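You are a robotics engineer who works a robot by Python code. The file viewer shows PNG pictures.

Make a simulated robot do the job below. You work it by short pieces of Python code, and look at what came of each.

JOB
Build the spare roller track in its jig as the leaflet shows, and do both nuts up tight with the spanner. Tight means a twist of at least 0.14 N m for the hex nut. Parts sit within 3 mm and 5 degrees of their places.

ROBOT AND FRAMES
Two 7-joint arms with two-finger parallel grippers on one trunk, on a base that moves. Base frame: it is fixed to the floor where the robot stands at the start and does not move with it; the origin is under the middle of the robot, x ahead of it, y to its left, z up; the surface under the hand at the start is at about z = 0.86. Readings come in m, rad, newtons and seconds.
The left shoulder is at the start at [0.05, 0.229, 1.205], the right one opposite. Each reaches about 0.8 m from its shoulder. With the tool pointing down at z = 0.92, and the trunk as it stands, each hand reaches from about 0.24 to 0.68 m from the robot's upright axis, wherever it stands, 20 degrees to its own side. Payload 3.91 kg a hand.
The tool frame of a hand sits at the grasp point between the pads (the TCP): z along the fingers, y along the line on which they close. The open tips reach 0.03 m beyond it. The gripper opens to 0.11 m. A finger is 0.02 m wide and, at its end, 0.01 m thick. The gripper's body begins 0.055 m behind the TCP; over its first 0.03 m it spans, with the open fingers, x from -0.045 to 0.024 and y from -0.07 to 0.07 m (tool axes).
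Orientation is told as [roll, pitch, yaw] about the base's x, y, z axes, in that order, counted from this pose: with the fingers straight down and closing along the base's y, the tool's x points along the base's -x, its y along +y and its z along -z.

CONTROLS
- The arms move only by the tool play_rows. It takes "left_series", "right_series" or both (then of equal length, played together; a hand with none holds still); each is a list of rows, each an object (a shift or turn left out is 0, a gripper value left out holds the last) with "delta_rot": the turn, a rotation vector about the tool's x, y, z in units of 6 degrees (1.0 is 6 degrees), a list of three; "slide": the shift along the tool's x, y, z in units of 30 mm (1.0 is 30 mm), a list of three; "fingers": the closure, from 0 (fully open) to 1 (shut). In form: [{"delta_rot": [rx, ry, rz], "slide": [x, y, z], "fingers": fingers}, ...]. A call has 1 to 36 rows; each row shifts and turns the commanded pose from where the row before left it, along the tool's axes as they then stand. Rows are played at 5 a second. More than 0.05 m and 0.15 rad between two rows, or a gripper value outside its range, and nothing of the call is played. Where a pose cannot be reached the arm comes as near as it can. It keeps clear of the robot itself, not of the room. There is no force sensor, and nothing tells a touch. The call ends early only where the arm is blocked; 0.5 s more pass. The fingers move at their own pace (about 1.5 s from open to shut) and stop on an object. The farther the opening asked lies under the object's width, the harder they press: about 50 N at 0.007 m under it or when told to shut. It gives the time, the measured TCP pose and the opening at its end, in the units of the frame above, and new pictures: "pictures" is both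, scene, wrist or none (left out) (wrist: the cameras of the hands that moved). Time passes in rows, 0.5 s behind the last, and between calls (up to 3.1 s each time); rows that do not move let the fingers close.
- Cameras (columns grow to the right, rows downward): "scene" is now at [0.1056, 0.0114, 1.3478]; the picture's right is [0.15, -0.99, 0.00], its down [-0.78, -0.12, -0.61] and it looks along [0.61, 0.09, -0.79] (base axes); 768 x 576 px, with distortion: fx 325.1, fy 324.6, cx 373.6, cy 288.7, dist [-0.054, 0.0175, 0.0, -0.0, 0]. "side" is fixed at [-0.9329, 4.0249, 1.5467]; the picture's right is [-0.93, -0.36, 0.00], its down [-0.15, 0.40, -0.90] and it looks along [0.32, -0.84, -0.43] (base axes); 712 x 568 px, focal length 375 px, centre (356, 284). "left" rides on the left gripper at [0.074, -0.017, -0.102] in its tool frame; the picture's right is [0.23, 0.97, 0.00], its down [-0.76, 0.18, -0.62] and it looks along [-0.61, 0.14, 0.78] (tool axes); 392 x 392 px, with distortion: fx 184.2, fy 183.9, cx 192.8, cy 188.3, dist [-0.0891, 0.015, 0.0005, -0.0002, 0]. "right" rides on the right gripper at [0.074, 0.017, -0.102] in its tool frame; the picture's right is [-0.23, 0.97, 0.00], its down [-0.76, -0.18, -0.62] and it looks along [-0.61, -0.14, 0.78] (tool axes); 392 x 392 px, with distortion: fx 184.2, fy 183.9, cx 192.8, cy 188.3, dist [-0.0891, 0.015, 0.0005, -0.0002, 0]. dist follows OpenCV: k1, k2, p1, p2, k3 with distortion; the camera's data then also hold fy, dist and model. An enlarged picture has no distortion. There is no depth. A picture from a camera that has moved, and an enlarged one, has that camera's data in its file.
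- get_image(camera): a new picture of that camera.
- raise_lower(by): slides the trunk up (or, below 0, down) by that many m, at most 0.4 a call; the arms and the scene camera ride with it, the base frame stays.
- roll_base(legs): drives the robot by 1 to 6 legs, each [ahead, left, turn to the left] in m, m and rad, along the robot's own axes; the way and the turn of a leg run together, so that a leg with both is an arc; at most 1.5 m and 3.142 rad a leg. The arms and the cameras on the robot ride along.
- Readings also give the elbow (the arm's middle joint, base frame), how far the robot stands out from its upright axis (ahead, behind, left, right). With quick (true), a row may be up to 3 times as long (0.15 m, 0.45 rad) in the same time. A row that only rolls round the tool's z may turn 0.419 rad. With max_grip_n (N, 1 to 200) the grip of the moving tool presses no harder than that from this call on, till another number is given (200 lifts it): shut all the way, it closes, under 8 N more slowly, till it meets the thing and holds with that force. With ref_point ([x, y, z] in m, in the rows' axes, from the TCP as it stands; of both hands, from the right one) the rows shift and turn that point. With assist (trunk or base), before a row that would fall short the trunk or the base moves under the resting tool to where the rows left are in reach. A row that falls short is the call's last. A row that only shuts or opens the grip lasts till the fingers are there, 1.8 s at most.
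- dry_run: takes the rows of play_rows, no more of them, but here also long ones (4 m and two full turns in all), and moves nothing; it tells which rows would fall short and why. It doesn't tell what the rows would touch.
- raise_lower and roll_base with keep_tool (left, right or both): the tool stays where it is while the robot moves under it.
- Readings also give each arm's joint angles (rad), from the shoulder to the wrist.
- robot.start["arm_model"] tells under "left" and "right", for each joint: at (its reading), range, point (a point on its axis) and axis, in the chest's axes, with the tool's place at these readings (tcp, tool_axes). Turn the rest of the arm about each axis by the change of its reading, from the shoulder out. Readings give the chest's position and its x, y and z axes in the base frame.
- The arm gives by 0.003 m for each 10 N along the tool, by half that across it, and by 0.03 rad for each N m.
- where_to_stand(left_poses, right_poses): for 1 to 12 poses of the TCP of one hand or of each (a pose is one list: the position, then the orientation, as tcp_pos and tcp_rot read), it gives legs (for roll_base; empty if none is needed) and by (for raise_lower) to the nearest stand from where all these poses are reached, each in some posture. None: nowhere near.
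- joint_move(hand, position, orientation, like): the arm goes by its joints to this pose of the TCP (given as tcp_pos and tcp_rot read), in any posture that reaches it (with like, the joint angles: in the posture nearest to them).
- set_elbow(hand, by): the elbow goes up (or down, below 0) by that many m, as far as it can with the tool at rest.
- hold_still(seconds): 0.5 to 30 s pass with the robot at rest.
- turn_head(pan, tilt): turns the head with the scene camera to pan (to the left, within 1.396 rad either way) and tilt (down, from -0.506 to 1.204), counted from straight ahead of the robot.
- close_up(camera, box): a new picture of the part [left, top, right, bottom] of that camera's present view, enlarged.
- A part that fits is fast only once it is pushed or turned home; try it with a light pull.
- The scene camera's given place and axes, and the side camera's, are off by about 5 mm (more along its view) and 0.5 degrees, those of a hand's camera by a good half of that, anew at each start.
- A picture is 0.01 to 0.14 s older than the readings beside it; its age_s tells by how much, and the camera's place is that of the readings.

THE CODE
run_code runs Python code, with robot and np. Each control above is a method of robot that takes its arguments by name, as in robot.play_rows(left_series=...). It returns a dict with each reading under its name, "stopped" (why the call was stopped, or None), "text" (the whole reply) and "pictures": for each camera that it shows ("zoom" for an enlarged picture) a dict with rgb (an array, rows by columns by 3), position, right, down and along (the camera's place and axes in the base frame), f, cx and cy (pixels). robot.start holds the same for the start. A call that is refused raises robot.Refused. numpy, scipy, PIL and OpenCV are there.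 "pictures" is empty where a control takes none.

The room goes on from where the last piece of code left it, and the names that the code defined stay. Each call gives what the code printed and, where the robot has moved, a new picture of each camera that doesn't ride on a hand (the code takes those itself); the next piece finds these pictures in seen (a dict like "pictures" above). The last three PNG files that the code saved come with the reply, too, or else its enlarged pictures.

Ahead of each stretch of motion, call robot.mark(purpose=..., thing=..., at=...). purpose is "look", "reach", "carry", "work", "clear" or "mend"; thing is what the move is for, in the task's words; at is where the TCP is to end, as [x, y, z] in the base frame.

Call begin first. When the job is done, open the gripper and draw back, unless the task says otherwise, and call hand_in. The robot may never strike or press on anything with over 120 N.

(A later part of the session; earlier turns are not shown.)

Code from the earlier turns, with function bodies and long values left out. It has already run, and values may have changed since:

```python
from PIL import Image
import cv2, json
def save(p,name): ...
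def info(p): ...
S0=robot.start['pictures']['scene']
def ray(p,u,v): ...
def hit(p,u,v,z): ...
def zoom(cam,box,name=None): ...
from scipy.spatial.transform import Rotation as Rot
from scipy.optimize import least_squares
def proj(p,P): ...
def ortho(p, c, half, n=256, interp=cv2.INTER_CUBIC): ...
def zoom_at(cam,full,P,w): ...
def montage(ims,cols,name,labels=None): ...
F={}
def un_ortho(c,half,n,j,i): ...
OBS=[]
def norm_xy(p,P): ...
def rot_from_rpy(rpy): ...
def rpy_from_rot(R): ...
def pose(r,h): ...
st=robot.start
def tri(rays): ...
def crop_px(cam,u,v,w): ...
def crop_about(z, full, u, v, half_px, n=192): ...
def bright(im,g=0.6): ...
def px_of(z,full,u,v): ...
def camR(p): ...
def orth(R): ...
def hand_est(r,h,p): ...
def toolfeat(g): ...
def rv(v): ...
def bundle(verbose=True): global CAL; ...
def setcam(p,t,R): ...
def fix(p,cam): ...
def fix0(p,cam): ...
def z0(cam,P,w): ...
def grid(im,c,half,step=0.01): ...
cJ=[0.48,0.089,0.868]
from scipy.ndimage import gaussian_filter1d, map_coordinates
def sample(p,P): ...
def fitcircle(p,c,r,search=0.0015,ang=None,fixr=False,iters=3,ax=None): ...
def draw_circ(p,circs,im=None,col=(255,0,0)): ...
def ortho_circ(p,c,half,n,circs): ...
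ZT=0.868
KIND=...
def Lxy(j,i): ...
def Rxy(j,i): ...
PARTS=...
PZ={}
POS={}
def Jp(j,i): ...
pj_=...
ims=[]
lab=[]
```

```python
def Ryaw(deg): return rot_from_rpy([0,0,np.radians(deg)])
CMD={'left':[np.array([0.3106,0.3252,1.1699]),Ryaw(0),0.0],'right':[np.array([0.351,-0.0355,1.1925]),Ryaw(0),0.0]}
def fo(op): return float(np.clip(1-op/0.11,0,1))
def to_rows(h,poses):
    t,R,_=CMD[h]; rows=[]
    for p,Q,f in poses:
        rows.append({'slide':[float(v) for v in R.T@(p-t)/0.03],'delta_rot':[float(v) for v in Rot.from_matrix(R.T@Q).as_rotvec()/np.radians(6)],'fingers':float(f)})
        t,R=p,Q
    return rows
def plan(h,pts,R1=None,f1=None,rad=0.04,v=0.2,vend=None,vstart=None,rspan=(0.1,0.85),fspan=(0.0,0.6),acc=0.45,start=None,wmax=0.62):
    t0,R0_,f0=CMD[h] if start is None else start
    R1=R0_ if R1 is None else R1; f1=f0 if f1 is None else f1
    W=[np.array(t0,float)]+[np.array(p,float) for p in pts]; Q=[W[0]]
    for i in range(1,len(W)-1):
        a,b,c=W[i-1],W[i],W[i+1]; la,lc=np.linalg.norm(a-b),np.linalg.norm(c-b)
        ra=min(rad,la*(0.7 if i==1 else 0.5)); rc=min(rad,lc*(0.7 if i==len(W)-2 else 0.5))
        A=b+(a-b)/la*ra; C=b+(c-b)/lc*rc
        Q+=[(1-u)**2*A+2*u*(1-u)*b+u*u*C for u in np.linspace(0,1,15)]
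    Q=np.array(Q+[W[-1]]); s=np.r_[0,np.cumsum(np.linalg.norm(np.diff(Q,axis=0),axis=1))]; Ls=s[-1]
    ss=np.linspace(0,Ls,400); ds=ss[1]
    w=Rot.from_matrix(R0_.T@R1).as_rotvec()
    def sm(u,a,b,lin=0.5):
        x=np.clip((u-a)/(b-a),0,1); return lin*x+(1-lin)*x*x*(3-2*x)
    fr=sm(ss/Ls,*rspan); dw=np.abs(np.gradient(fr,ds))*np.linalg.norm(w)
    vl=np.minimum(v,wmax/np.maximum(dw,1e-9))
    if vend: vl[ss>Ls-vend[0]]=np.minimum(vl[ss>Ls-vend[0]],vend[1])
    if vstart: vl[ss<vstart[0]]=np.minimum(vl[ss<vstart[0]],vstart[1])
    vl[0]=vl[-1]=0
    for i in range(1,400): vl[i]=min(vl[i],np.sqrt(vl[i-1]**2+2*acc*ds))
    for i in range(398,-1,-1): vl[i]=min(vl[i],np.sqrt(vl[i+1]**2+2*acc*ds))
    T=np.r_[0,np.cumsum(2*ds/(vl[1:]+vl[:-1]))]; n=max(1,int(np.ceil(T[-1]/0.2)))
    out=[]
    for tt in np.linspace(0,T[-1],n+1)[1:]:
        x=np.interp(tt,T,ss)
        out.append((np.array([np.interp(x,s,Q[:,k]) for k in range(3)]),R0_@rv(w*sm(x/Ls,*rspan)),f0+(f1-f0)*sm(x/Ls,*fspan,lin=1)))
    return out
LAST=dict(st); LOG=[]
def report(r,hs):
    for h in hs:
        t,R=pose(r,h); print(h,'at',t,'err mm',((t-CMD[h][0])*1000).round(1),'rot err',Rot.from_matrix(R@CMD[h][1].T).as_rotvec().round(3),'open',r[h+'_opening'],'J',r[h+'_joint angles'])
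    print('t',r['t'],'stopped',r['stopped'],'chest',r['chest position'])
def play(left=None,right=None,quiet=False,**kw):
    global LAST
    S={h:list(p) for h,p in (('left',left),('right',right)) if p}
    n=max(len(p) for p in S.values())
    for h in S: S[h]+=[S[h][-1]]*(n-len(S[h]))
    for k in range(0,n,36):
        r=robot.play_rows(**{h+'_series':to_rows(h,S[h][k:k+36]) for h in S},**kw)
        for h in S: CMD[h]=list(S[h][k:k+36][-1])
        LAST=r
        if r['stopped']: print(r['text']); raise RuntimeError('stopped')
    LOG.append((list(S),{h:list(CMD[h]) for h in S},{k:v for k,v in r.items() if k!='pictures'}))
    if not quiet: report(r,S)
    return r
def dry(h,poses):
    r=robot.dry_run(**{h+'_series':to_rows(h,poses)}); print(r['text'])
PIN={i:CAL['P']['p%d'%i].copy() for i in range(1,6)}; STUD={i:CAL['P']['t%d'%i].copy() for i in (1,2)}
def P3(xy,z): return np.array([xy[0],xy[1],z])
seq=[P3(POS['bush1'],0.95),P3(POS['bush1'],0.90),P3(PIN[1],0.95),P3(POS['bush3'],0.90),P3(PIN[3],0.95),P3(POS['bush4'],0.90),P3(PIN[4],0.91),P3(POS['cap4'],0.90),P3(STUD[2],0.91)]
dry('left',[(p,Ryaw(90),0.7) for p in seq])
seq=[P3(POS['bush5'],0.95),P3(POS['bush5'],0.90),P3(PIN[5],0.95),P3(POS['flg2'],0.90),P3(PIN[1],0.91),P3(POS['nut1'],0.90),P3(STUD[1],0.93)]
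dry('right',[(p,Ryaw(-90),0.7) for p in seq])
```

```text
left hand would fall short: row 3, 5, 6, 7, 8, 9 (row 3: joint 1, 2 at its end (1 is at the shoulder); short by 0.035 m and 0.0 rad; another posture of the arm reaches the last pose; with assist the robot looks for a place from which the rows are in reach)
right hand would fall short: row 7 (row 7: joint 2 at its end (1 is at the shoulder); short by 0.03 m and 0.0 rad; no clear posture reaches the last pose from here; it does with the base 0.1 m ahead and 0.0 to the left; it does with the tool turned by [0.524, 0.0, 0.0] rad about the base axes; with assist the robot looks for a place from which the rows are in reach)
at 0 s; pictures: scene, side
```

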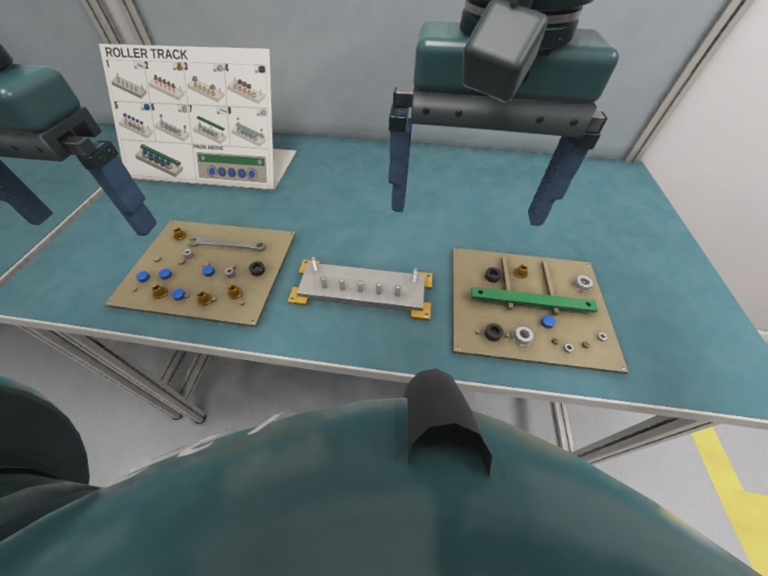

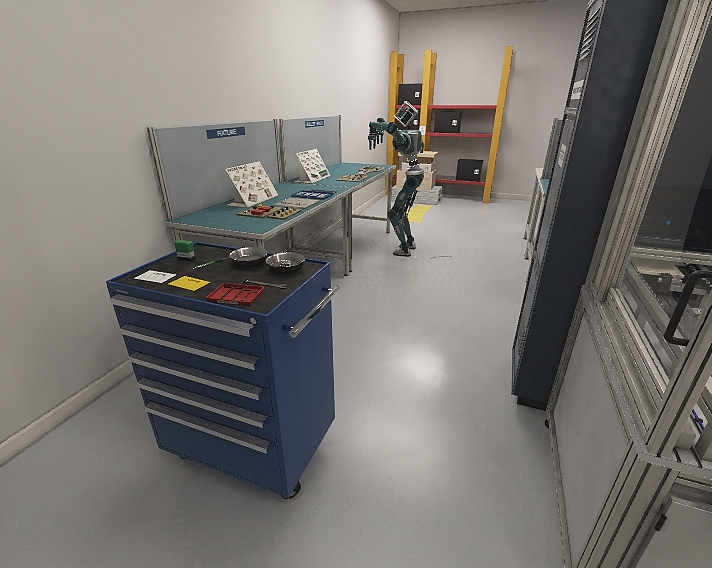

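```python
AM=st['arm_model']
def fk(h,q,chest=np.array([0,-0.0003,1.2044]),all_=False):
    m=AM[h]; R=np.eye(3); t=np.zeros(3); pts=[]
    for a,p,q0,qq in zip(m['axis'],m['point'],m['at'],q):
        a=np.array(a)/np.linalg.norm(a); p=np.array(p); pts.append(R@p+t+chest)
        Ri=rv(a*(qq-q0)); t=t+R@(p-Ri@p); R=R@Ri
    T=R@np.array(m['tcp'])+t+chest; Rt=R@orth(np.array(m['tool_axes']).T)
    return (T,Rt,pts) if all_ else (T,Rt)
RNG=np.array(AM['left']['range'])
def ik(h,t,R,q0,chest=np.array([0,-0.0003,1.2044]),w=0.003):
    mid=RNG.mean(1); hw=(RNG[:,1]-RNG[:,0])/2
    def f(q):
        T,Q=fk(h,q,chest); return np.r_[(T-t),0.3*Rot.from_matrix(Q@R.T).as_rotvec(),w*((q-mid)/hw)**3]
    s=least_squares(f,np.clip(q0,RNG[:,0]+1e-3,RNG[:,1]-1e-3),bounds=(RNG[:,0],RNG[:,1]))
    return s.x,np.linalg.norm(s.fun[:6])
for base in ([0,0],[0.0,0.089],[0.05,0.089]):
    ch=np.array([base[0],base[1],1.2044]); print('base',base)
    for h,yaw,q0,tg in (('left',90,[1.2,0.4,1.2,1.6,1.2,1.6,-0.5],[P3(POS['bush1'],0.99),P3(POS['bush4'],0.9),P3(PIN[4],0.915),P3(STUD[2],0.91)]),('right',-90,[1.2,0.4,-1.2,1.6,-1.2,1.6,0],[P3(POS['flg2'],0.9),P3(POS['blk2'],0.9),P3(PIN[1],0.915),P3(STUD[1],0.93)])):
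        for p in tg:
            q,e_=ik(h,p,Ryaw(yaw),q0,ch); print(h,p.round(3),q.round(2),round(e_,4),fk(h,q,ch,True)[2][3].round(2))
print(hit(fix0(S0,'scene'),350,366,0.86))
```

```text
base [0, 0]
left [0.429 0.321 0.99 ] [ 0.95 -0.4   0.88  1.76  2.1   2.01 -2.6 ] 0.04 [0.29 0.12 1.04]
left [0.562 0.507 0.9  ] [ 1.39  0.19  1.68  0.61  1.61  1.38 -2.39] 0.0 [0.35 0.31 1.15]
left [0.464 0.055 0.915] [ 0.47 -0.4  -0.14  1.54  2.82  2.01 -1.41] 0.0286 [0.2  0.11 0.96]
left [ 0.502 -0.006  0.91 ] [ 1.33 -0.4   0.24  0.03  2.86  1.53 -1.18] 0.0842 [0.33 0.11 1.16]
right [ 0.544 -0.328  0.9  ] [ 1.38  0.81 -1.63  1.26 -1.64  1.34 -1.11] 0.0 [ 0.27 -0.44  1.16]
right [ 0.41  -0.148  0.9  ] [ 1.4   0.71 -1.74  1.9  -1.79  1.35 -0.34] 0.0 [ 0.29 -0.42  1.16]
right [0.464 0.156 0.915] [ 1.39 -0.33 -1.68  0.84 -1.67  1.42 -0.39] 0.0001 [ 0.33 -0.11  1.15]
right [0.502 0.184 0.93 ] [ 1.38 -0.4  -1.57  0.65 -1.74  1.44 -0.51] 0.0235 [ 0.32 -0.09  1.15]
base [0.0, 0.089]
left [0.429 0.321 0.99 ] [ 0.54 -0.4   0.36  1.85  2.49  2.01 -2.11] 0.0848 [0.21 0.2  0.97]
left [0.562 0.507 0.9  ] [ 1.49 -0.11  1.85  0.98  1.48  1.29 -2.43] 0.0 [0.36 0.3  1.17]
left [0.464 0.055 0.915] [ 1.33 -0.4   0.3   0.03  2.86  1.56 -1.18] 0.1189 [0.33 0.2  1.15]
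left [ 0.502 -0.006  0.91 ] [ 1.33 -0.4   0.36  0.03  2.86  1.47 -1.2 ] 0.1132 [0.33 0.2  1.15]
right [ 0.544 -0.328  0.9  ] [ 1.35  0.9  -1.58  1.1  -1.61  1.34 -1.36] 0.0 [ 0.25 -0.37  1.16]
right [ 0.41  -0.148  0.9  ] [ 1.33  0.97 -1.65  1.94 -1.8   1.36 -0.57] 0.0 [ 0.24 -0.38  1.16]
right [0.464 0.156 0.915] [ 1.46 -0.   -1.74  1.25 -1.63  1.37 -0.3 ] 0.0 [ 0.36 -0.12  1.17]
right [0.502 0.184 0.93 ] [ 1.46 -0.16 -1.7   0.94 -1.6   1.42 -0.47] 0.0 [ 0.35 -0.07  1.17]
base [0.05, 0.089]
left [0.429 0.321 0.99 ] [ 0.27 -0.4   0.22  2.12  2.56  2.01 -2.08] 0.1018 [0.2  0.2  0.93]
left [0.562 0.507 0.9  ] [ 1.67 -0.16  2.12  1.29  1.31  1.09 -2.61] 0.0 [0.41 0.29 1.22]
left [0.464 0.055 0.915] [ 1.3  -0.4   0.32  0.03  2.86  1.6  -1.18] 0.1595 [0.38 0.2  1.15]
left [ 0.502 -0.006  0.91 ] [ 1.31 -0.4   0.38  0.03  2.86  1.52 -1.2 ] 0.1466 [0.38 0.2  1.15]
right [ 0.544 -0.328  0.9  ] [ 1.3   1.07 -1.55  1.38 -1.66  1.34 -1.25] 0.0 [ 0.26 -0.4   1.16]
right [ 0.41  -0.148  0.9  ] [ 1.27  1.06 -1.63  2.13 -1.87  1.38 -0.47] 0.0 [ 0.26 -0.4   1.15]
right [0.464 0.156 0.915] [ 1.47  0.04 -1.77  1.47 -1.65  1.36 -0.12] 0.0 [ 0.41 -0.13  1.17]
right [0.502 0.184 0.93 ] [ 1.48 -0.08 -1.74  1.22 -1.6   1.39 -0.26] 0.0 [ 0.41 -0.1   1.17]
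[0.32247296 0.0824471  0.86      ]
at 0 s; pictures: none, as the robot has not moved
```

```python
ch=np.array([0.02,0.089,1.2044])
for p in [P3(POS['bush1'],0.99),P3(POS['bush4'],0.9),P3(POS['bush2'],0.9),P3(PIN[4],0.915),P3(STUD[2],0.91)]:
    q,e_=ik('left',p,Ryaw(90),[1.3,0.7,-1.6,1.6,-1.7,1.35,-0.5],ch); print(p.round(3),q.round(2),round(e_,4),fk('left',q,ch,True)[2][3].round(2))
robot.mark(purpose='reach',thing='jig (stand where both hands reach both studs)',at=[0.331,0.414,1.17])
r=robot.roll_base(legs=[[0.02,0.089,0.0]]); LAST=r; print(r['text'])
S1=r['pictures']['scene']; print(info(S1))
```

```text
[0.429 0.321 0.99 ] [ 1.63  0.99 -1.72  2.01 -1.59  1.47 -0.55] 0.0 [0.26 0.57 1.21]
[0.562 0.507 0.9  ] [ 1.35  0.91 -1.58  1.11 -1.61  1.34 -1.36] 0.0 [0.27 0.55 1.16]
[0.407 0.371 0.9  ] [ 1.24  1.13 -1.57  2.01 -1.83  1.37 -0.66] 0.0 [0.21 0.59 1.16]
[0.464 0.055 0.915] [ 1.48  0.12 -1.77  1.45 -1.64  1.35 -0.23] 0.0 [0.38 0.34 1.17]
[ 0.502 -0.006  0.91 ] [ 1.42 -0.13 -1.71  1.03 -1.64  1.39 -0.39] 0.0 [0.37 0.26 1.16]
t: 1.8
left_tcp_pos: [0.3316, 0.4146, 1.171]
left_tcp_rot: [0.0, 0.001, 0.001]
left_opening: 0.11
left_joint angles: [-0.014, 2.016, 0.375, 2.178, -1.007, 1.587, -2.442]
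left_elbow: [0.0903, 0.5947, 1.3451]
right_tcp_pos: [0.3702, 0.0546, 1.1926]
right_tcp_rot: [-0.001, -0.002, -0.001]
right_opening: 0.11
right_joint angles: [1.873, 0.37, -1.312, 1.85, -1.187, 1.831, -1.574]
right_elbow: [0.3539, -0.2338, 1.299]
trunk travel left (down, up): [-0.425, 0.078]
robot x, y, heading: [0.0231, 0.0878, -0.005]
stands out: [0.404, 0.295, 0.58, 0.383]
chest position: [0.0205, 0.0905, 1.2044]
chest axes: [[1.0, 0.0001, -0.0001], [-0.0001, 1.0, -0.0004], [0.0001, 0.0004, 1.0]]
head pan, tilt: [0.148, 0.909]
{'position': array([0.1263, 0.1015, 1.3478]), 'right': array([ 1.472e-01, -9.891e-01,  3.000e-04]), 'down': array([-0.7807, -0.1164, -0.6139]), 'along': array([ 0.6073,  0.0901, -0.7894]), 'f': 325.1, 'cx': 373.6, 'cy': 288.7, 'fy': 324.6, 'dist': array([-0.054 ,  0.0175,  0.    , -0.    ,  0.    ]), 'model': 'radial', 'age_s': 0.045}
at 2 s; pictures: scene, side
```

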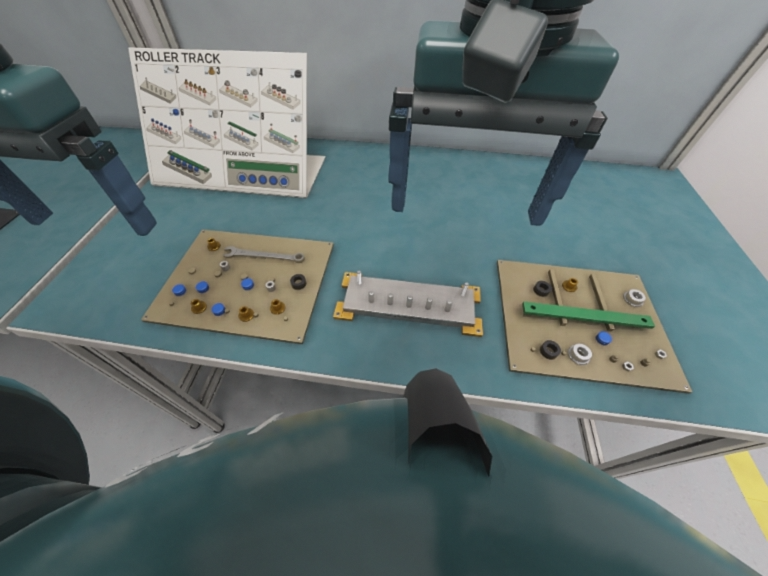

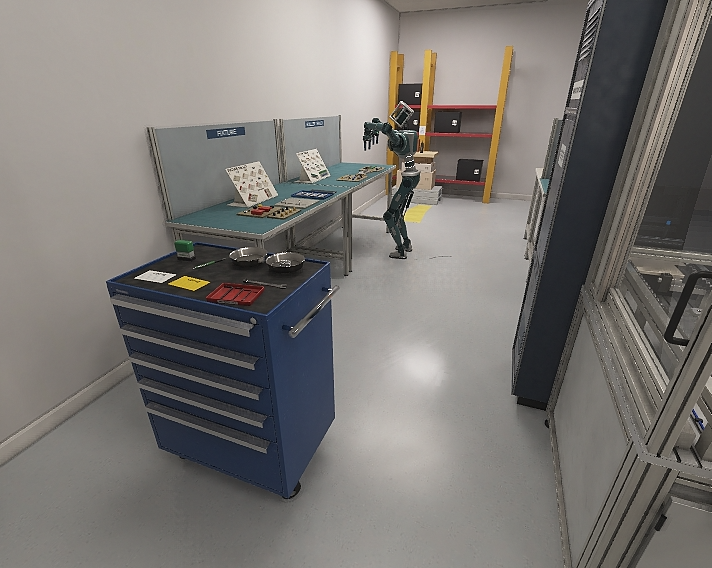

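```python
LM={}
def build_LM():
    for n,P in CAL['P'].items():
        if n[0] in 'lr' and len(n)==2: LM[n]=(P.copy(),0.003)
        elif n[0]=='j': LM[n]=(P.copy(),0.0039)
        elif n[0]=='p': LM[n]=(P.copy(),0.0037)
        elif n[0]=='t': LM[n]=(P.copy(),0.003)
build_LM()
RIM={'bush':0.0053,'blk':0.0145,'flg':0.014,'cap':0.0109,'spc':0.0044,'nut':0.0043}
for n in POS: LM[n]=(P3(POS[n],ZT+KIND[n[:-1]]['h']),RIM[n[:-1]])
def inview(p,P,m=8):
    d=(np.array(P)-p['position'])@p['along']
    if d<0.03: return False
    q=(np.array(P)-p['position']); 
    if np.hypot(q@p['right'],q@p['down'])/d>1.7: return False
    u,v=proj(p,P)[0]; H,W=p['rgb'].shape[:2]
    return m<u<W-m and m<v<H-m
def observe(cam,full,names,search=0.0015,name=None,cols=6,emax=0.00012,n=128):
    out={};ims=[];lab=[]
    for k in names:
        P,r=LM[k]
        if not inview(full,P): continue
        d=np.linalg.norm(P-full['position']); w=max(100 if cam=='scene' else 56,full['f']*(2*r+0.012)/d*1.8)
        z=zoom_at(cam,full,P,w); z=setcam(z,full['position'],camR(full))
        c,_,_=fitcircle(z,P,r,search=search,fixr=True,iters=2)
        c,rr,e_=fitcircle(z,c,r,search=0.0005,iters=2)
        ok=e_<emax and abs(rr-r)<0.0003+0.02*r
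        if ok: out[k]=(norm_xy(z,c),c-P,rr)
        if name: ims.append(ortho_circ(z,P,r+0.005,n,[(c,rr)])); lab.append(k+('' if ok else ' X'))
    if name and ims: montage(ims,cols,name,lab)
    return out
def pnp(full,obs,st_=0.002,sr=0.003,cen=None):
    t0=full['position']; R0_=orth(camR(full)); cen=t0 if cen is None else cen
    def pose_(x): Rr=rv(x[3:]); return cen+x[:3]+Rr@(t0-cen),Rr@R0_
    def f(x):
        t,R=pose_(x); o=[]
        for k,v in obs.items():
            q=R.T@(LM[k][0]-t); o+=list((q[:2]/q[2]-v[0])*q[2]/0.0002)
        return np.r_[o,x[:3]/st_,x[3:]/sr]
    s=least_squares(f,np.zeros(6),x_scale=0.001,loss='soft_l1',f_scale=1.5)
    return setcam(full,*pose_(s.x)),s.x,{k:round(float(np.hypot(*s.fun[2*i:2*i+2])*0.2),2) for i,k in enumerate(obs)}
S1f=fix(S1,'scene')
o1=observe('scene',S1f,list(LM),name='a.png',cols=8)
S1p,x,res=pnp(S1f,o1); print(x.round(4),res)
print({k:(v[1][:2]*1000).round(1).tolist() for k,v in o1.items()})
```

```text
[ 0.0004  0.0003 -0.     -0.0002  0.0006 -0.    ] {'j1': 0.14, 'j2': 0.15, 'j3': 0.11, 'j4': 0.07, 'l1': 0.23, 'l2': 0.25, 'l3': 0.4, 'l4': 0.28, 'p1': 0.09, 'p2': 0.16, 'p3': 0.15, 'p4': 0.14, 'p5': 0.06, 'r1': 0.19, 'r2': 0.26, 'r4': 0.03, 't1': 0.14, 't2': 0.16, 'bush1': 0.07, 'bush2': 0.06, 'bush3': 0.03, 'bush4': 0.13, 'bush5': 0.06, 'blk1': 0.07, 'blk2': 0.12, 'blk3': 0.13, 'flg1': 0.04, 'flg2': 0.14, 'cap1': 0.11, 'cap2': 0.1, 'cap3': 0.07, 'cap4': 0.12, 'cap5': 0.12, 'spc1': 0.03, 'spc2': 0.1, 'nut1': 0.09, 'nut2': 0.07}
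{'j1': [0.2, -0.2], 'j2': [0.3, -0.2], 'j3': [0.1, -0.2], 'j4': [0.1, -0.1], 'l1': [-0.0, 0.2], 'l2': [0.5, 0.1], 'l3': [0.2, 0.2], 'l4': [0.1, 0.4], 'p1': [-0.1, -0.1], 'p2': [-0.1, -0.1], 'p3': [-0.1, -0.3], 'p4': [-0.1, -0.3], 'p5': [-0.0, -0.3], 'r1': [0.4, -0.3], 'r2': [0.4, -0.4], 'r4': [-0.0, -0.2], 't1': [-0.0, -0.3], 't2': [-0.2, -0.2], 'bush1': [-0.0, -0.2], 'bush2': [-0.0, -0.0], 'bush3': [0.0, 0.0], 'bush4': [0.1, -0.0], 'bush5': [0.0, -0.3], 'blk1': [0.2, -0.1], 'blk2': [0.1, -0.4], 'blk3': [0.0, -0.4], 'flg1': [-0.1, -0.3], 'flg2': [-0.1, -0.4], 'cap1': [0.0, -0.1], 'cap2': [0.1, 0.0], 'cap3': [0.0, -0.0], 'cap4': [-0.0, -0.1], 'cap5': [-0.1, -0.3], 'spc1': [0.1, -0.0], 'spc2': [0.0, -0.1], 'nut1': [0.1, -0.4], 'nut2': [-0.1, -0.3]}
at 2 s; pictures: a.png
```

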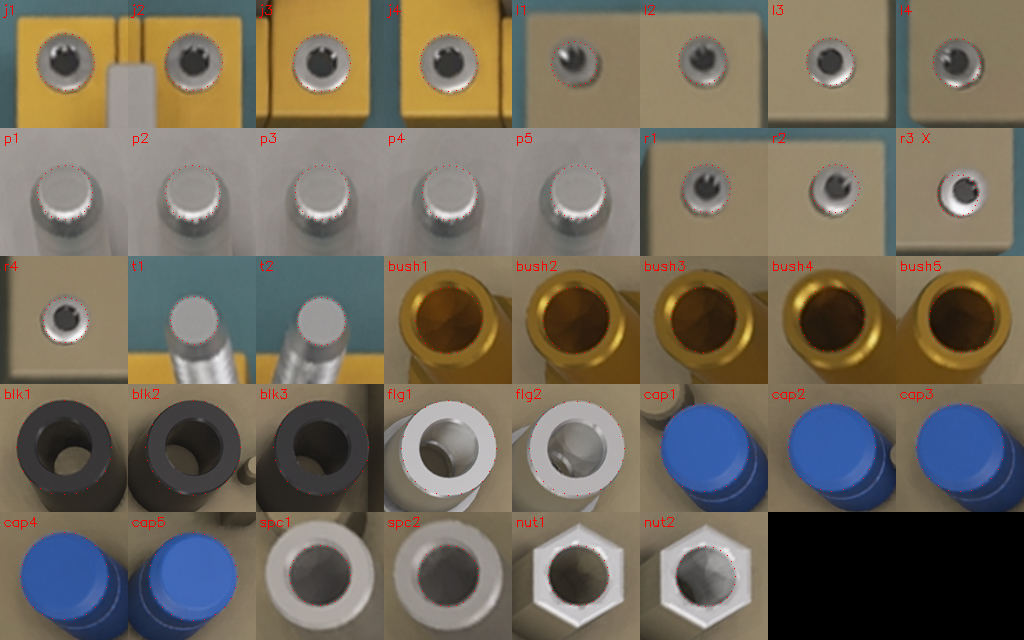

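```python
CH=np.array([0.0205,0.0905,1.2044])
CMD['left'][0]=np.array([0.3311,0.4152,1.1702]); CMD['right'][0]=np.array([0.371,0.0548,1.1923])
q0=np.array(LAST['left_joint angles'])
qg,e_=ik('left',P3(POS['bush1'],0.975),Ryaw(90),[1.3,0.7,-1.6,1.6,-1.7,1.35,-0.5],CH); print(qg.round(2),e_)
for u in np.linspace(0,1,9):
    T,R,pts=fk('left',q0+(qg-q0)*u,CH,True); print(round(u,2),T.round(3),R[:,2].round(2),pts[3].round(2))
```

```text
[ 1.58  0.98 -1.71  2.01 -1.62  1.45 -0.54] 1.1709821623423408e-05
0.0 [0.331 0.416 1.169] [-0.  0. -1.] [0.09 0.6  1.34]
0.12 [0.335 0.445 1.146] [ 0.03 -0.09 -1.  ] [0.07 0.61 1.3 ]
0.25 [0.343 0.457 1.114] [ 0.04 -0.18 -0.98] [0.07 0.62 1.26]
0.38 [0.355 0.45  1.079] [ 0.04 -0.25 -0.97] [0.08 0.63 1.22]
0.5 [0.371 0.427 1.047] [ 0.02 -0.3  -0.96] [0.11 0.63 1.19]
0.62 [0.387 0.395 1.021] [-0.01 -0.3  -0.95] [0.14 0.62 1.17]
0.75 [0.402 0.361 1.   ] [-0.04 -0.25 -0.97] [0.18 0.61 1.17]
0.88 [0.415 0.334 0.985] [-0.04 -0.15 -0.99] [0.22 0.59 1.18]
1.0 [0.429 0.321 0.975] [-0. -0. -1.] [0.26 0.57 1.2 ]
at 2 s; pictures: none, as the robot has not moved
```

```python
robot.mark(purpose='reach',thing='brass bush 1',at=[0.4295,0.3208,0.903])
tg=P3(POS['bush1'],0.975)
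r=robot.joint_move(hand='left',position=tg.tolist(),orientation=[0,0,np.pi/2],like=qg.tolist()); LAST=r
CMD['left']=[tg,Ryaw(90),0.0]; report(r,['left'])
def handpic(h):
    raw=robot.get_image(camera=h)['pictures'][h]; return raw,fix(raw,h)
raw,Lp=handpic('left')
Image.fromarray(Lp['rgb']).resize((784,784),Image.LANCZOS).save('a.png')
o=observe('left',Lp,list(LM),name='b.png',search=0.002)
def tool_from_cam(p,h):
    M=CAL['M'][h]; R=camR(p)@M[1].T; return p['position']-R@M[0],R
Lq,x,res=pnp(Lp,o,cen=CMD['left'][0]); print(x.round(4),res)
t,R=tool_from_cam(Lq,'left'); print('vis',t.round(4),Rot.from_matrix(R@CMD['left'][1].T).as_rotvec().round(4)); print('campose',tool_from_cam(Lp,'left')[0].round(4))
```

```text
left at [0.4307 0.3209 0.9745] err mm [ 1.2  0.1 -0.5] rot err [ 0.004 -0.001 -0.004] open 0.11 J [1.518, 0.984, -1.639, 2.009, -1.646, 1.482, -0.546]
t 5.7 stopped None chest [0.0205, 0.0905, 1.2042]
[-0.0003  0.0001 -0.0008  0.0001  0.0018 -0.0002] {'l4': 0.24, 'bush1': 0.15, 'bush2': 0.1, 'bush3': 0.19, 'blk1': 0.1, 'cap1': 0.1, 'cap2': 0.06, 'cap3': 0.14, 'spc1': 0.07, 'spc2': 0.16}
vis [0.4297 0.321  0.9751] [ 0.0006  0.0008 -0.0043]
campose [0.43   0.3209 0.9759]
at 6 s; pictures: scene, side, a.png, b.png
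```

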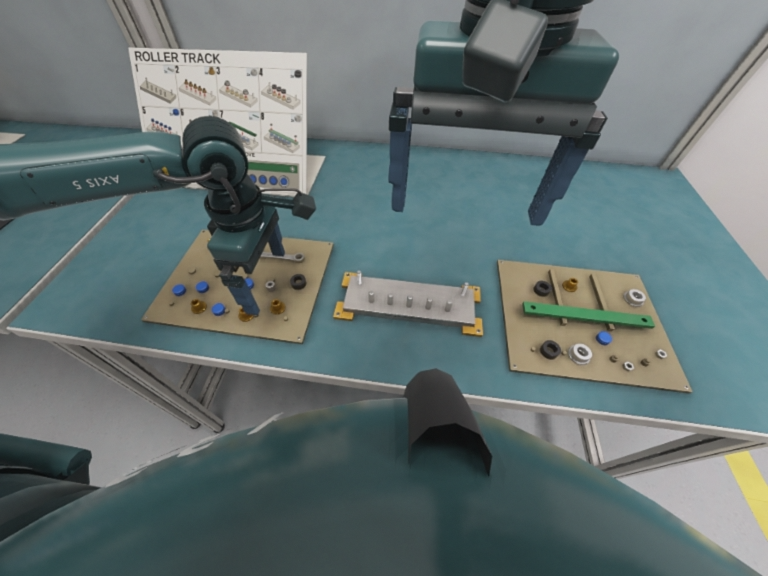

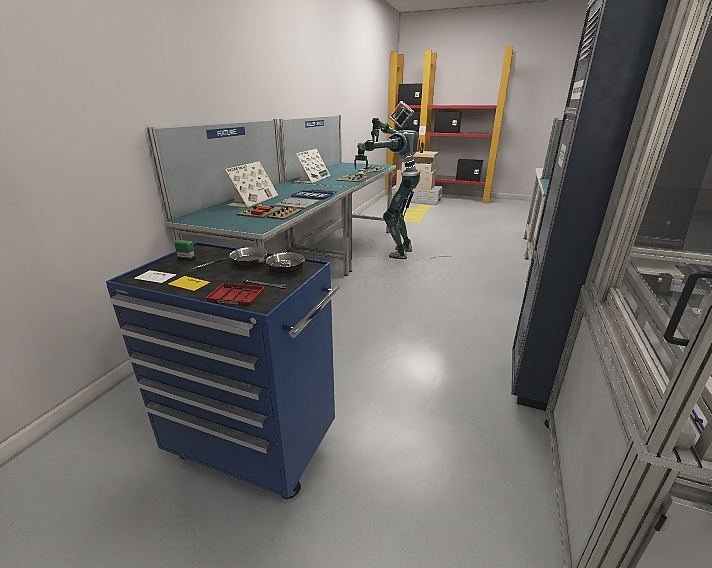

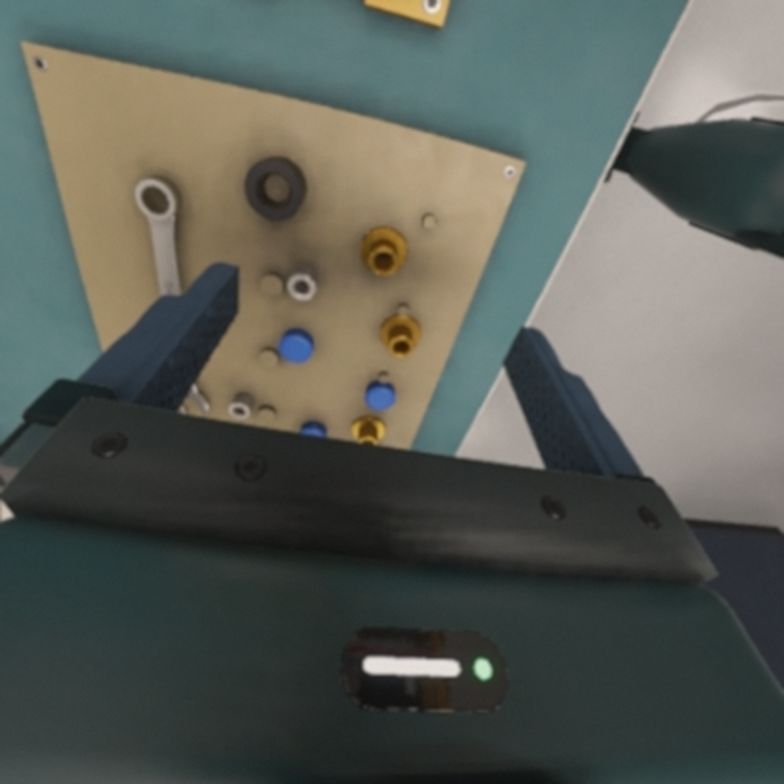

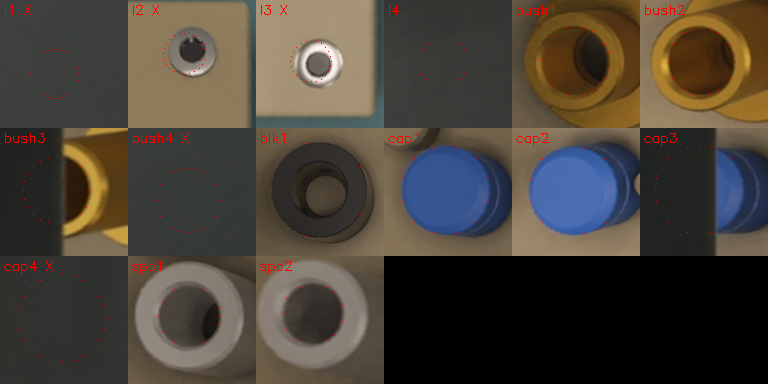

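```python
def hold(h,f=None,n=1):
    t,R,f0=CMD[h]; return [(t.copy(),R.copy(),f0 if f is None else f)]*n
def after(ps,f,n=1): return ps+[(ps[-1][0],ps[-1][1],f)]*n
def hidden(h,full,P,op,r=0.0):
    t,R=tool_from_cam(full,h); o=R.T@(full['position']-t)
    boxes=[([-0.045,-0.072,-0.15],[0.026,0.072,-0.054])]+[([-0.0105,min(s*op/2,s*(op/2+w)),-0.055],[0.0105,max(s*op/2,s*(op/2+w)),z]) for s in (1,-1) for w,z in ((0.011,0.03),(0.016,0.012))]
    a=np.linspace(0,2*np.pi,12,endpoint=False); pts=np.array(P)+r*np.stack([np.cos(a),np.sin(a),0*a],1); cnt=0
    for Q in pts:
        d=R.T@(Q-t)-o
        for lo,hi in boxes:
            t1=(np.array(lo)-o)/d; t2=(np.array(hi)-o)/d
            if np.minimum(t1,t2).max()<min(np.maximum(t1,t2).min(),1): cnt+=1; break
    return cnt/12
robot.mark(purpose='reach',thing='brass bush 1',at=[0.4295,0.3208,0.903])
g=P3(POS['bush1'],0.903)
ps=plan('left',[g],f1=fo(0.03),v=0.07,fspan=(0,0.4))
r=play(left=after(ps,1.0),max_grip_n=20); print(len(ps))
```

```text
left at [0.4297 0.3223 0.904 ] err mm [0.2 1.5 1. ] rot err [ 0.005  0.001 -0.004] open 0.0151 J [1.395, 0.953, -1.728, 1.946, -1.784, 1.335, -0.546]
t 11.1 stopped None chest [0.0205, 0.0904, 1.2048]
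6
at 11 s; pictures: scene, side
```

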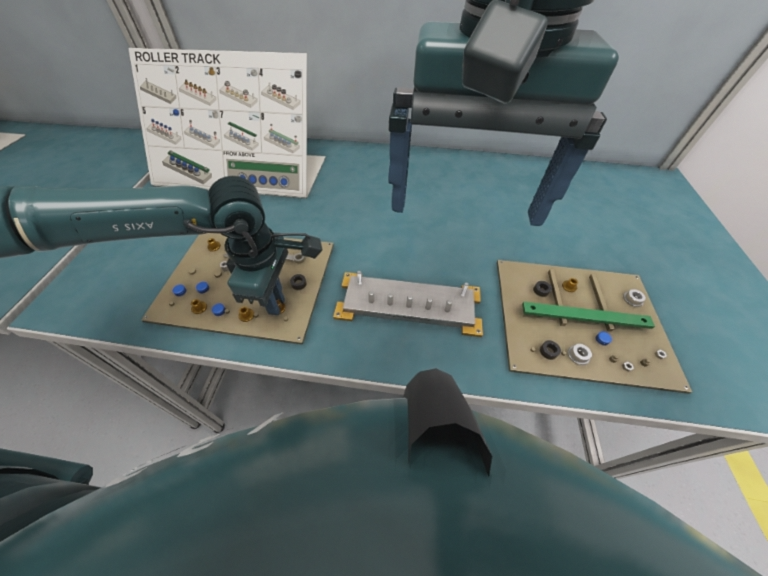

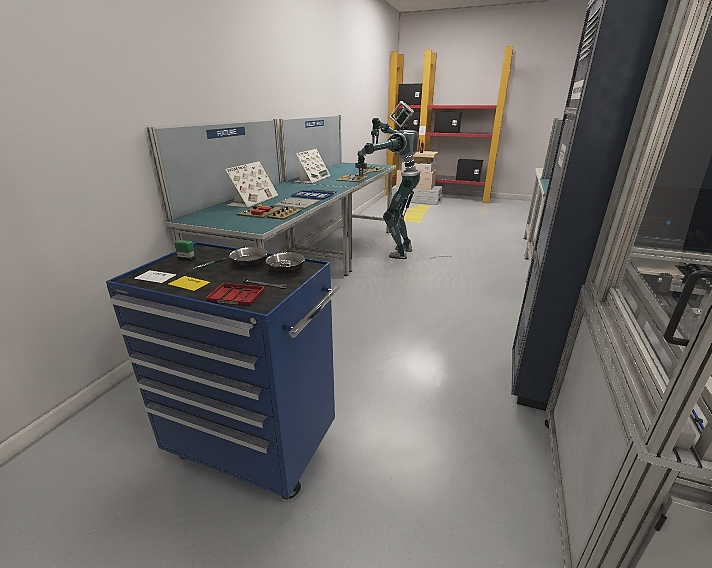

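```python
def pt_hidden(h,full,Q,op):
    return hidden(h,full,Q,op,0.0)>0
def see(h,skip=(),name=None,verbose=True,search=0.002,maxd=0.30):
    raw,p=handpic(h); op=LAST[h+'_opening']
    # start from the commanded position, the read orientation
    t,R=tool_from_cam(p,h); p=setcam(p,p['position']+0.6*(CMD[h][0]-t),camR(p))
    names=[k for k in LM if k not in skip and not (k[0] in 'lr' and len(k)==2) and np.linalg.norm(LM[k][0]-p['position'])<maxd and hidden(h,p,LM[k][0],op,LM[k][1]+0.001)<0.2]
    o=observe(h,p,names,name=name,search=search)
    q,x,res=pnp(p,o,st_=0.001,sr=0.002,cen=CMD[h][0])
    bad=[k for k in res if res[k]>0.45]
    if bad:
        for k in bad: o.pop(k)
        q,x,res=pnp(p,o,st_=0.001,sr=0.002,cen=CMD[h][0])
    t,R=tool_from_cam(q,h)
    if verbose: print(h,'vis-cmd mm',((t-CMD[h][0])*1000).round(2),'rot',Rot.from_matrix(R@CMD[h][1].T).as_rotvec().round(4),res,'bad',bad)
    return q,t,R
def fit_vis(h,q,P,r,search=0.002,fixr=True,z=None,arcs=None):
    op=LAST[h+'_opening']
    if z is None:
        d=np.linalg.norm(P-q['position']); z=setcam(zoom_at(h,q,P,max(56,q['f']*(2*r+0.014)/d*1.4)),q['position'],camR(q))
    a=np.linspace(0,2*np.pi,72,endpoint=False) if arcs is None else arcs
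    a=[x for x in a if not pt_hidden(h,q,P+(r+0.0004)*np.array([np.cos(x),np.sin(x),0]),op)]
    c,_,_=fitcircle(z,P,r,search=search,ang=a,fixr=True,iters=2)
    c,rr,e_=fitcircle(z,c,r,search=0.0005,ang=a,fixr=fixr,iters=2)
    return c,rr,e_,z,len(a)
q,t,R=see('left',skip=['bush1'],name='b.png')
c,rr,e_,z,na=fit_vis('left',q,LM['bush1'][0],0.0053); print(c.round(4),rr,e_,na,'in tool',(R.T@(c-t)).round(4))
Image.fromarray(cv2.resize(draw_circ(z,[(c,rr),(c-[0,0,0.015],0.013)]),(784,784))).save('a.png')
```

```text
left vis-cmd mm [ 0.28  1.18 -0.27] rot [ 0.0044 -0.0002 -0.004 ] {'blk1': 0.09, 'spc1': 0.09} bad []
[0.4298 0.3208 0.8857] 0.0053 3.944416224253367e-05 72 in tool [ 0.0012 -0.      0.017 ]
at 11 s; pictures: b.png, a.png
```

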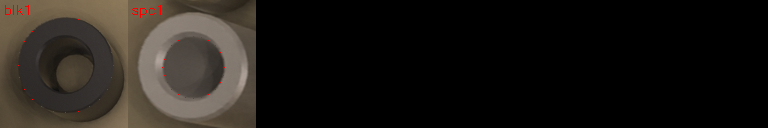

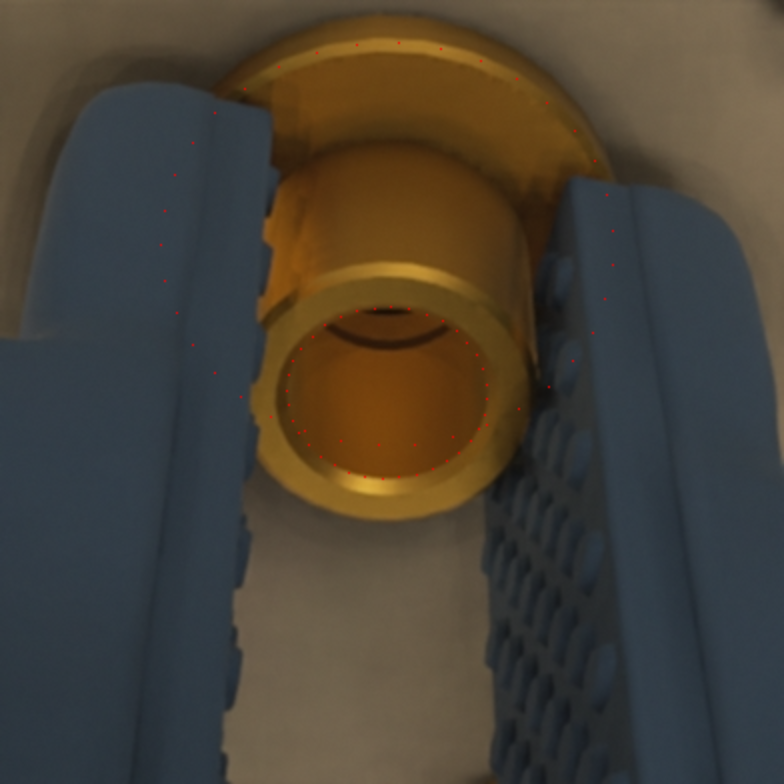

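```python
HELD={'left':R.T@(c-t)}   # rim centre in the tool frame
ZP=0.878
LM.pop('bush1')
def tcp_for(h,rim,Rh): return np.array(rim)-Rh@HELD[h]
def carry(h,goal,zc,Rh=None,**kw):
    t0=CMD[h][0]
    return plan(h,[P3(t0,zc),P3(goal,zc),goal],R1=Rh,rad=0.035,vstart=(0.012,0.08),vend=(0.012,0.06),**kw)
goal=tcp_for('left',P3(PIN[1],0.9024+0.005+0.0177),Ryaw(90))
robot.mark(purpose='carry',thing='brass bush 1 onto pin 1',at=(goal-[0,0,0.029]).round(4).tolist())
ps=carry('left',goal,0.972); print(len(ps)); r=play(left=ps)
def check(h,r_,target,name='a.png',skip=(),search=0.0015):
    q,t,R=see(h,skip=skip,name='b.png')
    P=t+R@HELD[h]
    c,rr,e_,z,na=fit_vis(h,q,P,r_,search=search)
    print('rim',c.round(4),'moved in hand mm',((c-P)*1000).round(2),'fit',round(e_*1000,2),na,'off target mm',((c-target)[:2]*1000).round(2))
    Image.fromarray(cv2.resize(draw_circ(z,[(c,rr)]),(588,588))).save(name)
    return c,t,R,q
c,t,R,q=check('left',0.0053,PIN[1],skip=['p1'])
```

```text
9
left at [0.4623 0.1583 0.9435] err mm [-1.2  1.1  1.4] rot err [ 0.004 -0.001 -0.003] open 0.0151 J [1.463, 0.447, -1.663, 1.709, -1.688, 1.45, -0.3]
t 13.3 stopped None chest [0.0205, 0.0904, 1.2048]
left vis-cmd mm [-0.17  0.25  0.55] rot [ 0.0015  0.0004 -0.0042] {'j1': 0.09, 'p2': 0.06, 't1': 0.15} bad ['p3']
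rim [0.4637 0.1571 0.9257] moved in hand mm [0.35 0.95 0.  ] fit 0.1 72 off target mm [0.16 1.22]
at 13 s; pictures: scene, side, b.png, a.png
```

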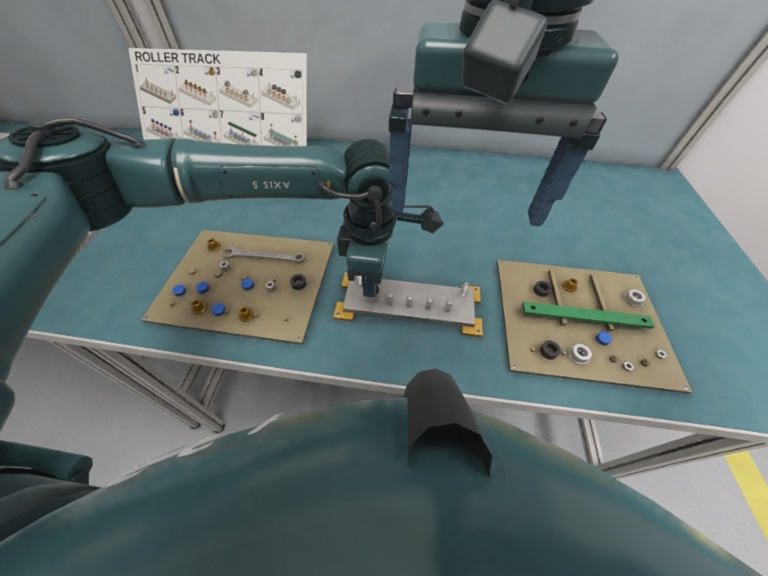

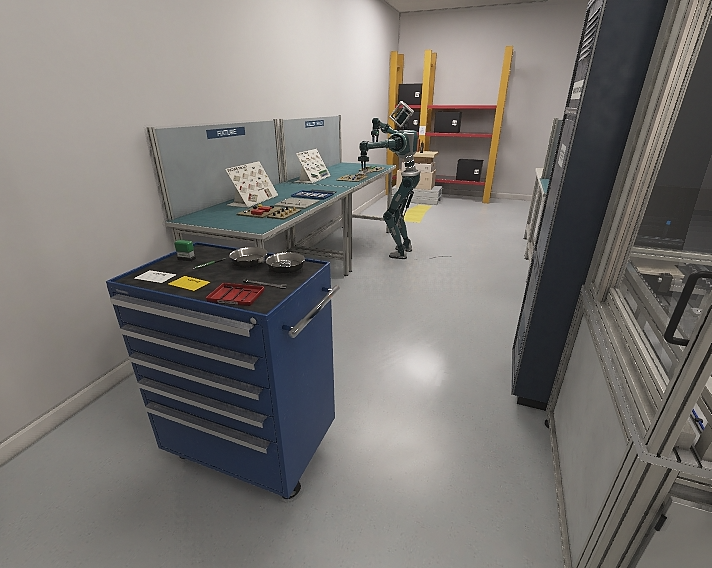

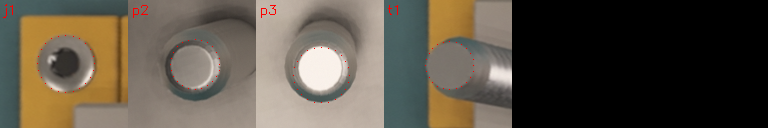

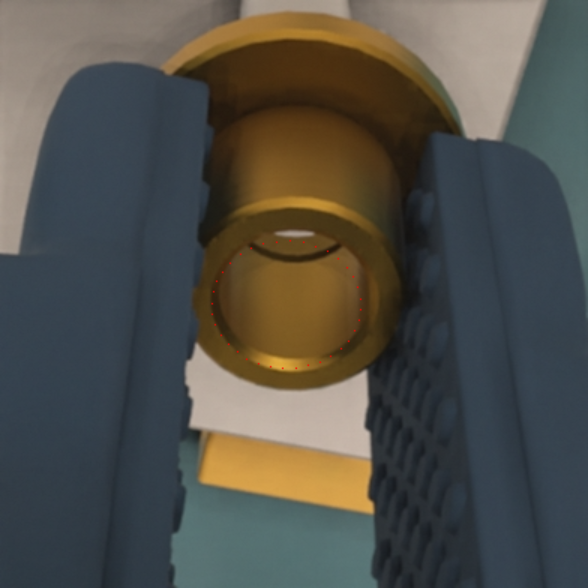

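```python
def lower(h,dxy,dz,v=0.04,first=0.003):
    t0=CMD[h][0]; a=t0+np.array([dxy[0],dxy[1],-first]); b=t0+np.array([dxy[0],dxy[1],-dz])
    return plan(h,[a,b],rad=0.001,v=v,vstart=(0.009,0.025),acc=0.25)
P=t+R@HELD['left']; d=(PIN[1]-P)[:2]; dz=P[2]-(0.8785+0.0177); print(d,dz)
ps=lower('left',d,dz); r=play(left=ps); print(len(ps))
c,t,R,q=check('left',0.0053,PIN[1],skip=['p1'],search=0.0005)
p=zoom('scene',[330,250,430,325],'c.png')
```

```text
[ 0.00018628 -0.00027327] 0.029450376435172343
left at [0.4643 0.1567 0.9137] err mm [ 0.6 -0.2  1. ] rot err [ 0.006  0.001 -0.004] open 0.0151 J [1.414, 0.433, -1.695, 1.676, -1.735, 1.407, -0.309]
t 14.9 stopped None chest [0.0203, 0.0907, 1.2048]
6
left vis-cmd mm [-0.03  0.24  0.14] rot [ 0.0064  0.002  -0.0024] {'j1': 0.13, 't1': 0.13} bad ['p2', 'p3']
rim [0.4637 0.1559 0.8958] moved in hand mm [-0.02 -0.07  0.  ] fit 0.05 72 off target mm [0.09 0.01]
at 15 s; pictures: scene, side, b.png, a.png, c.png
```

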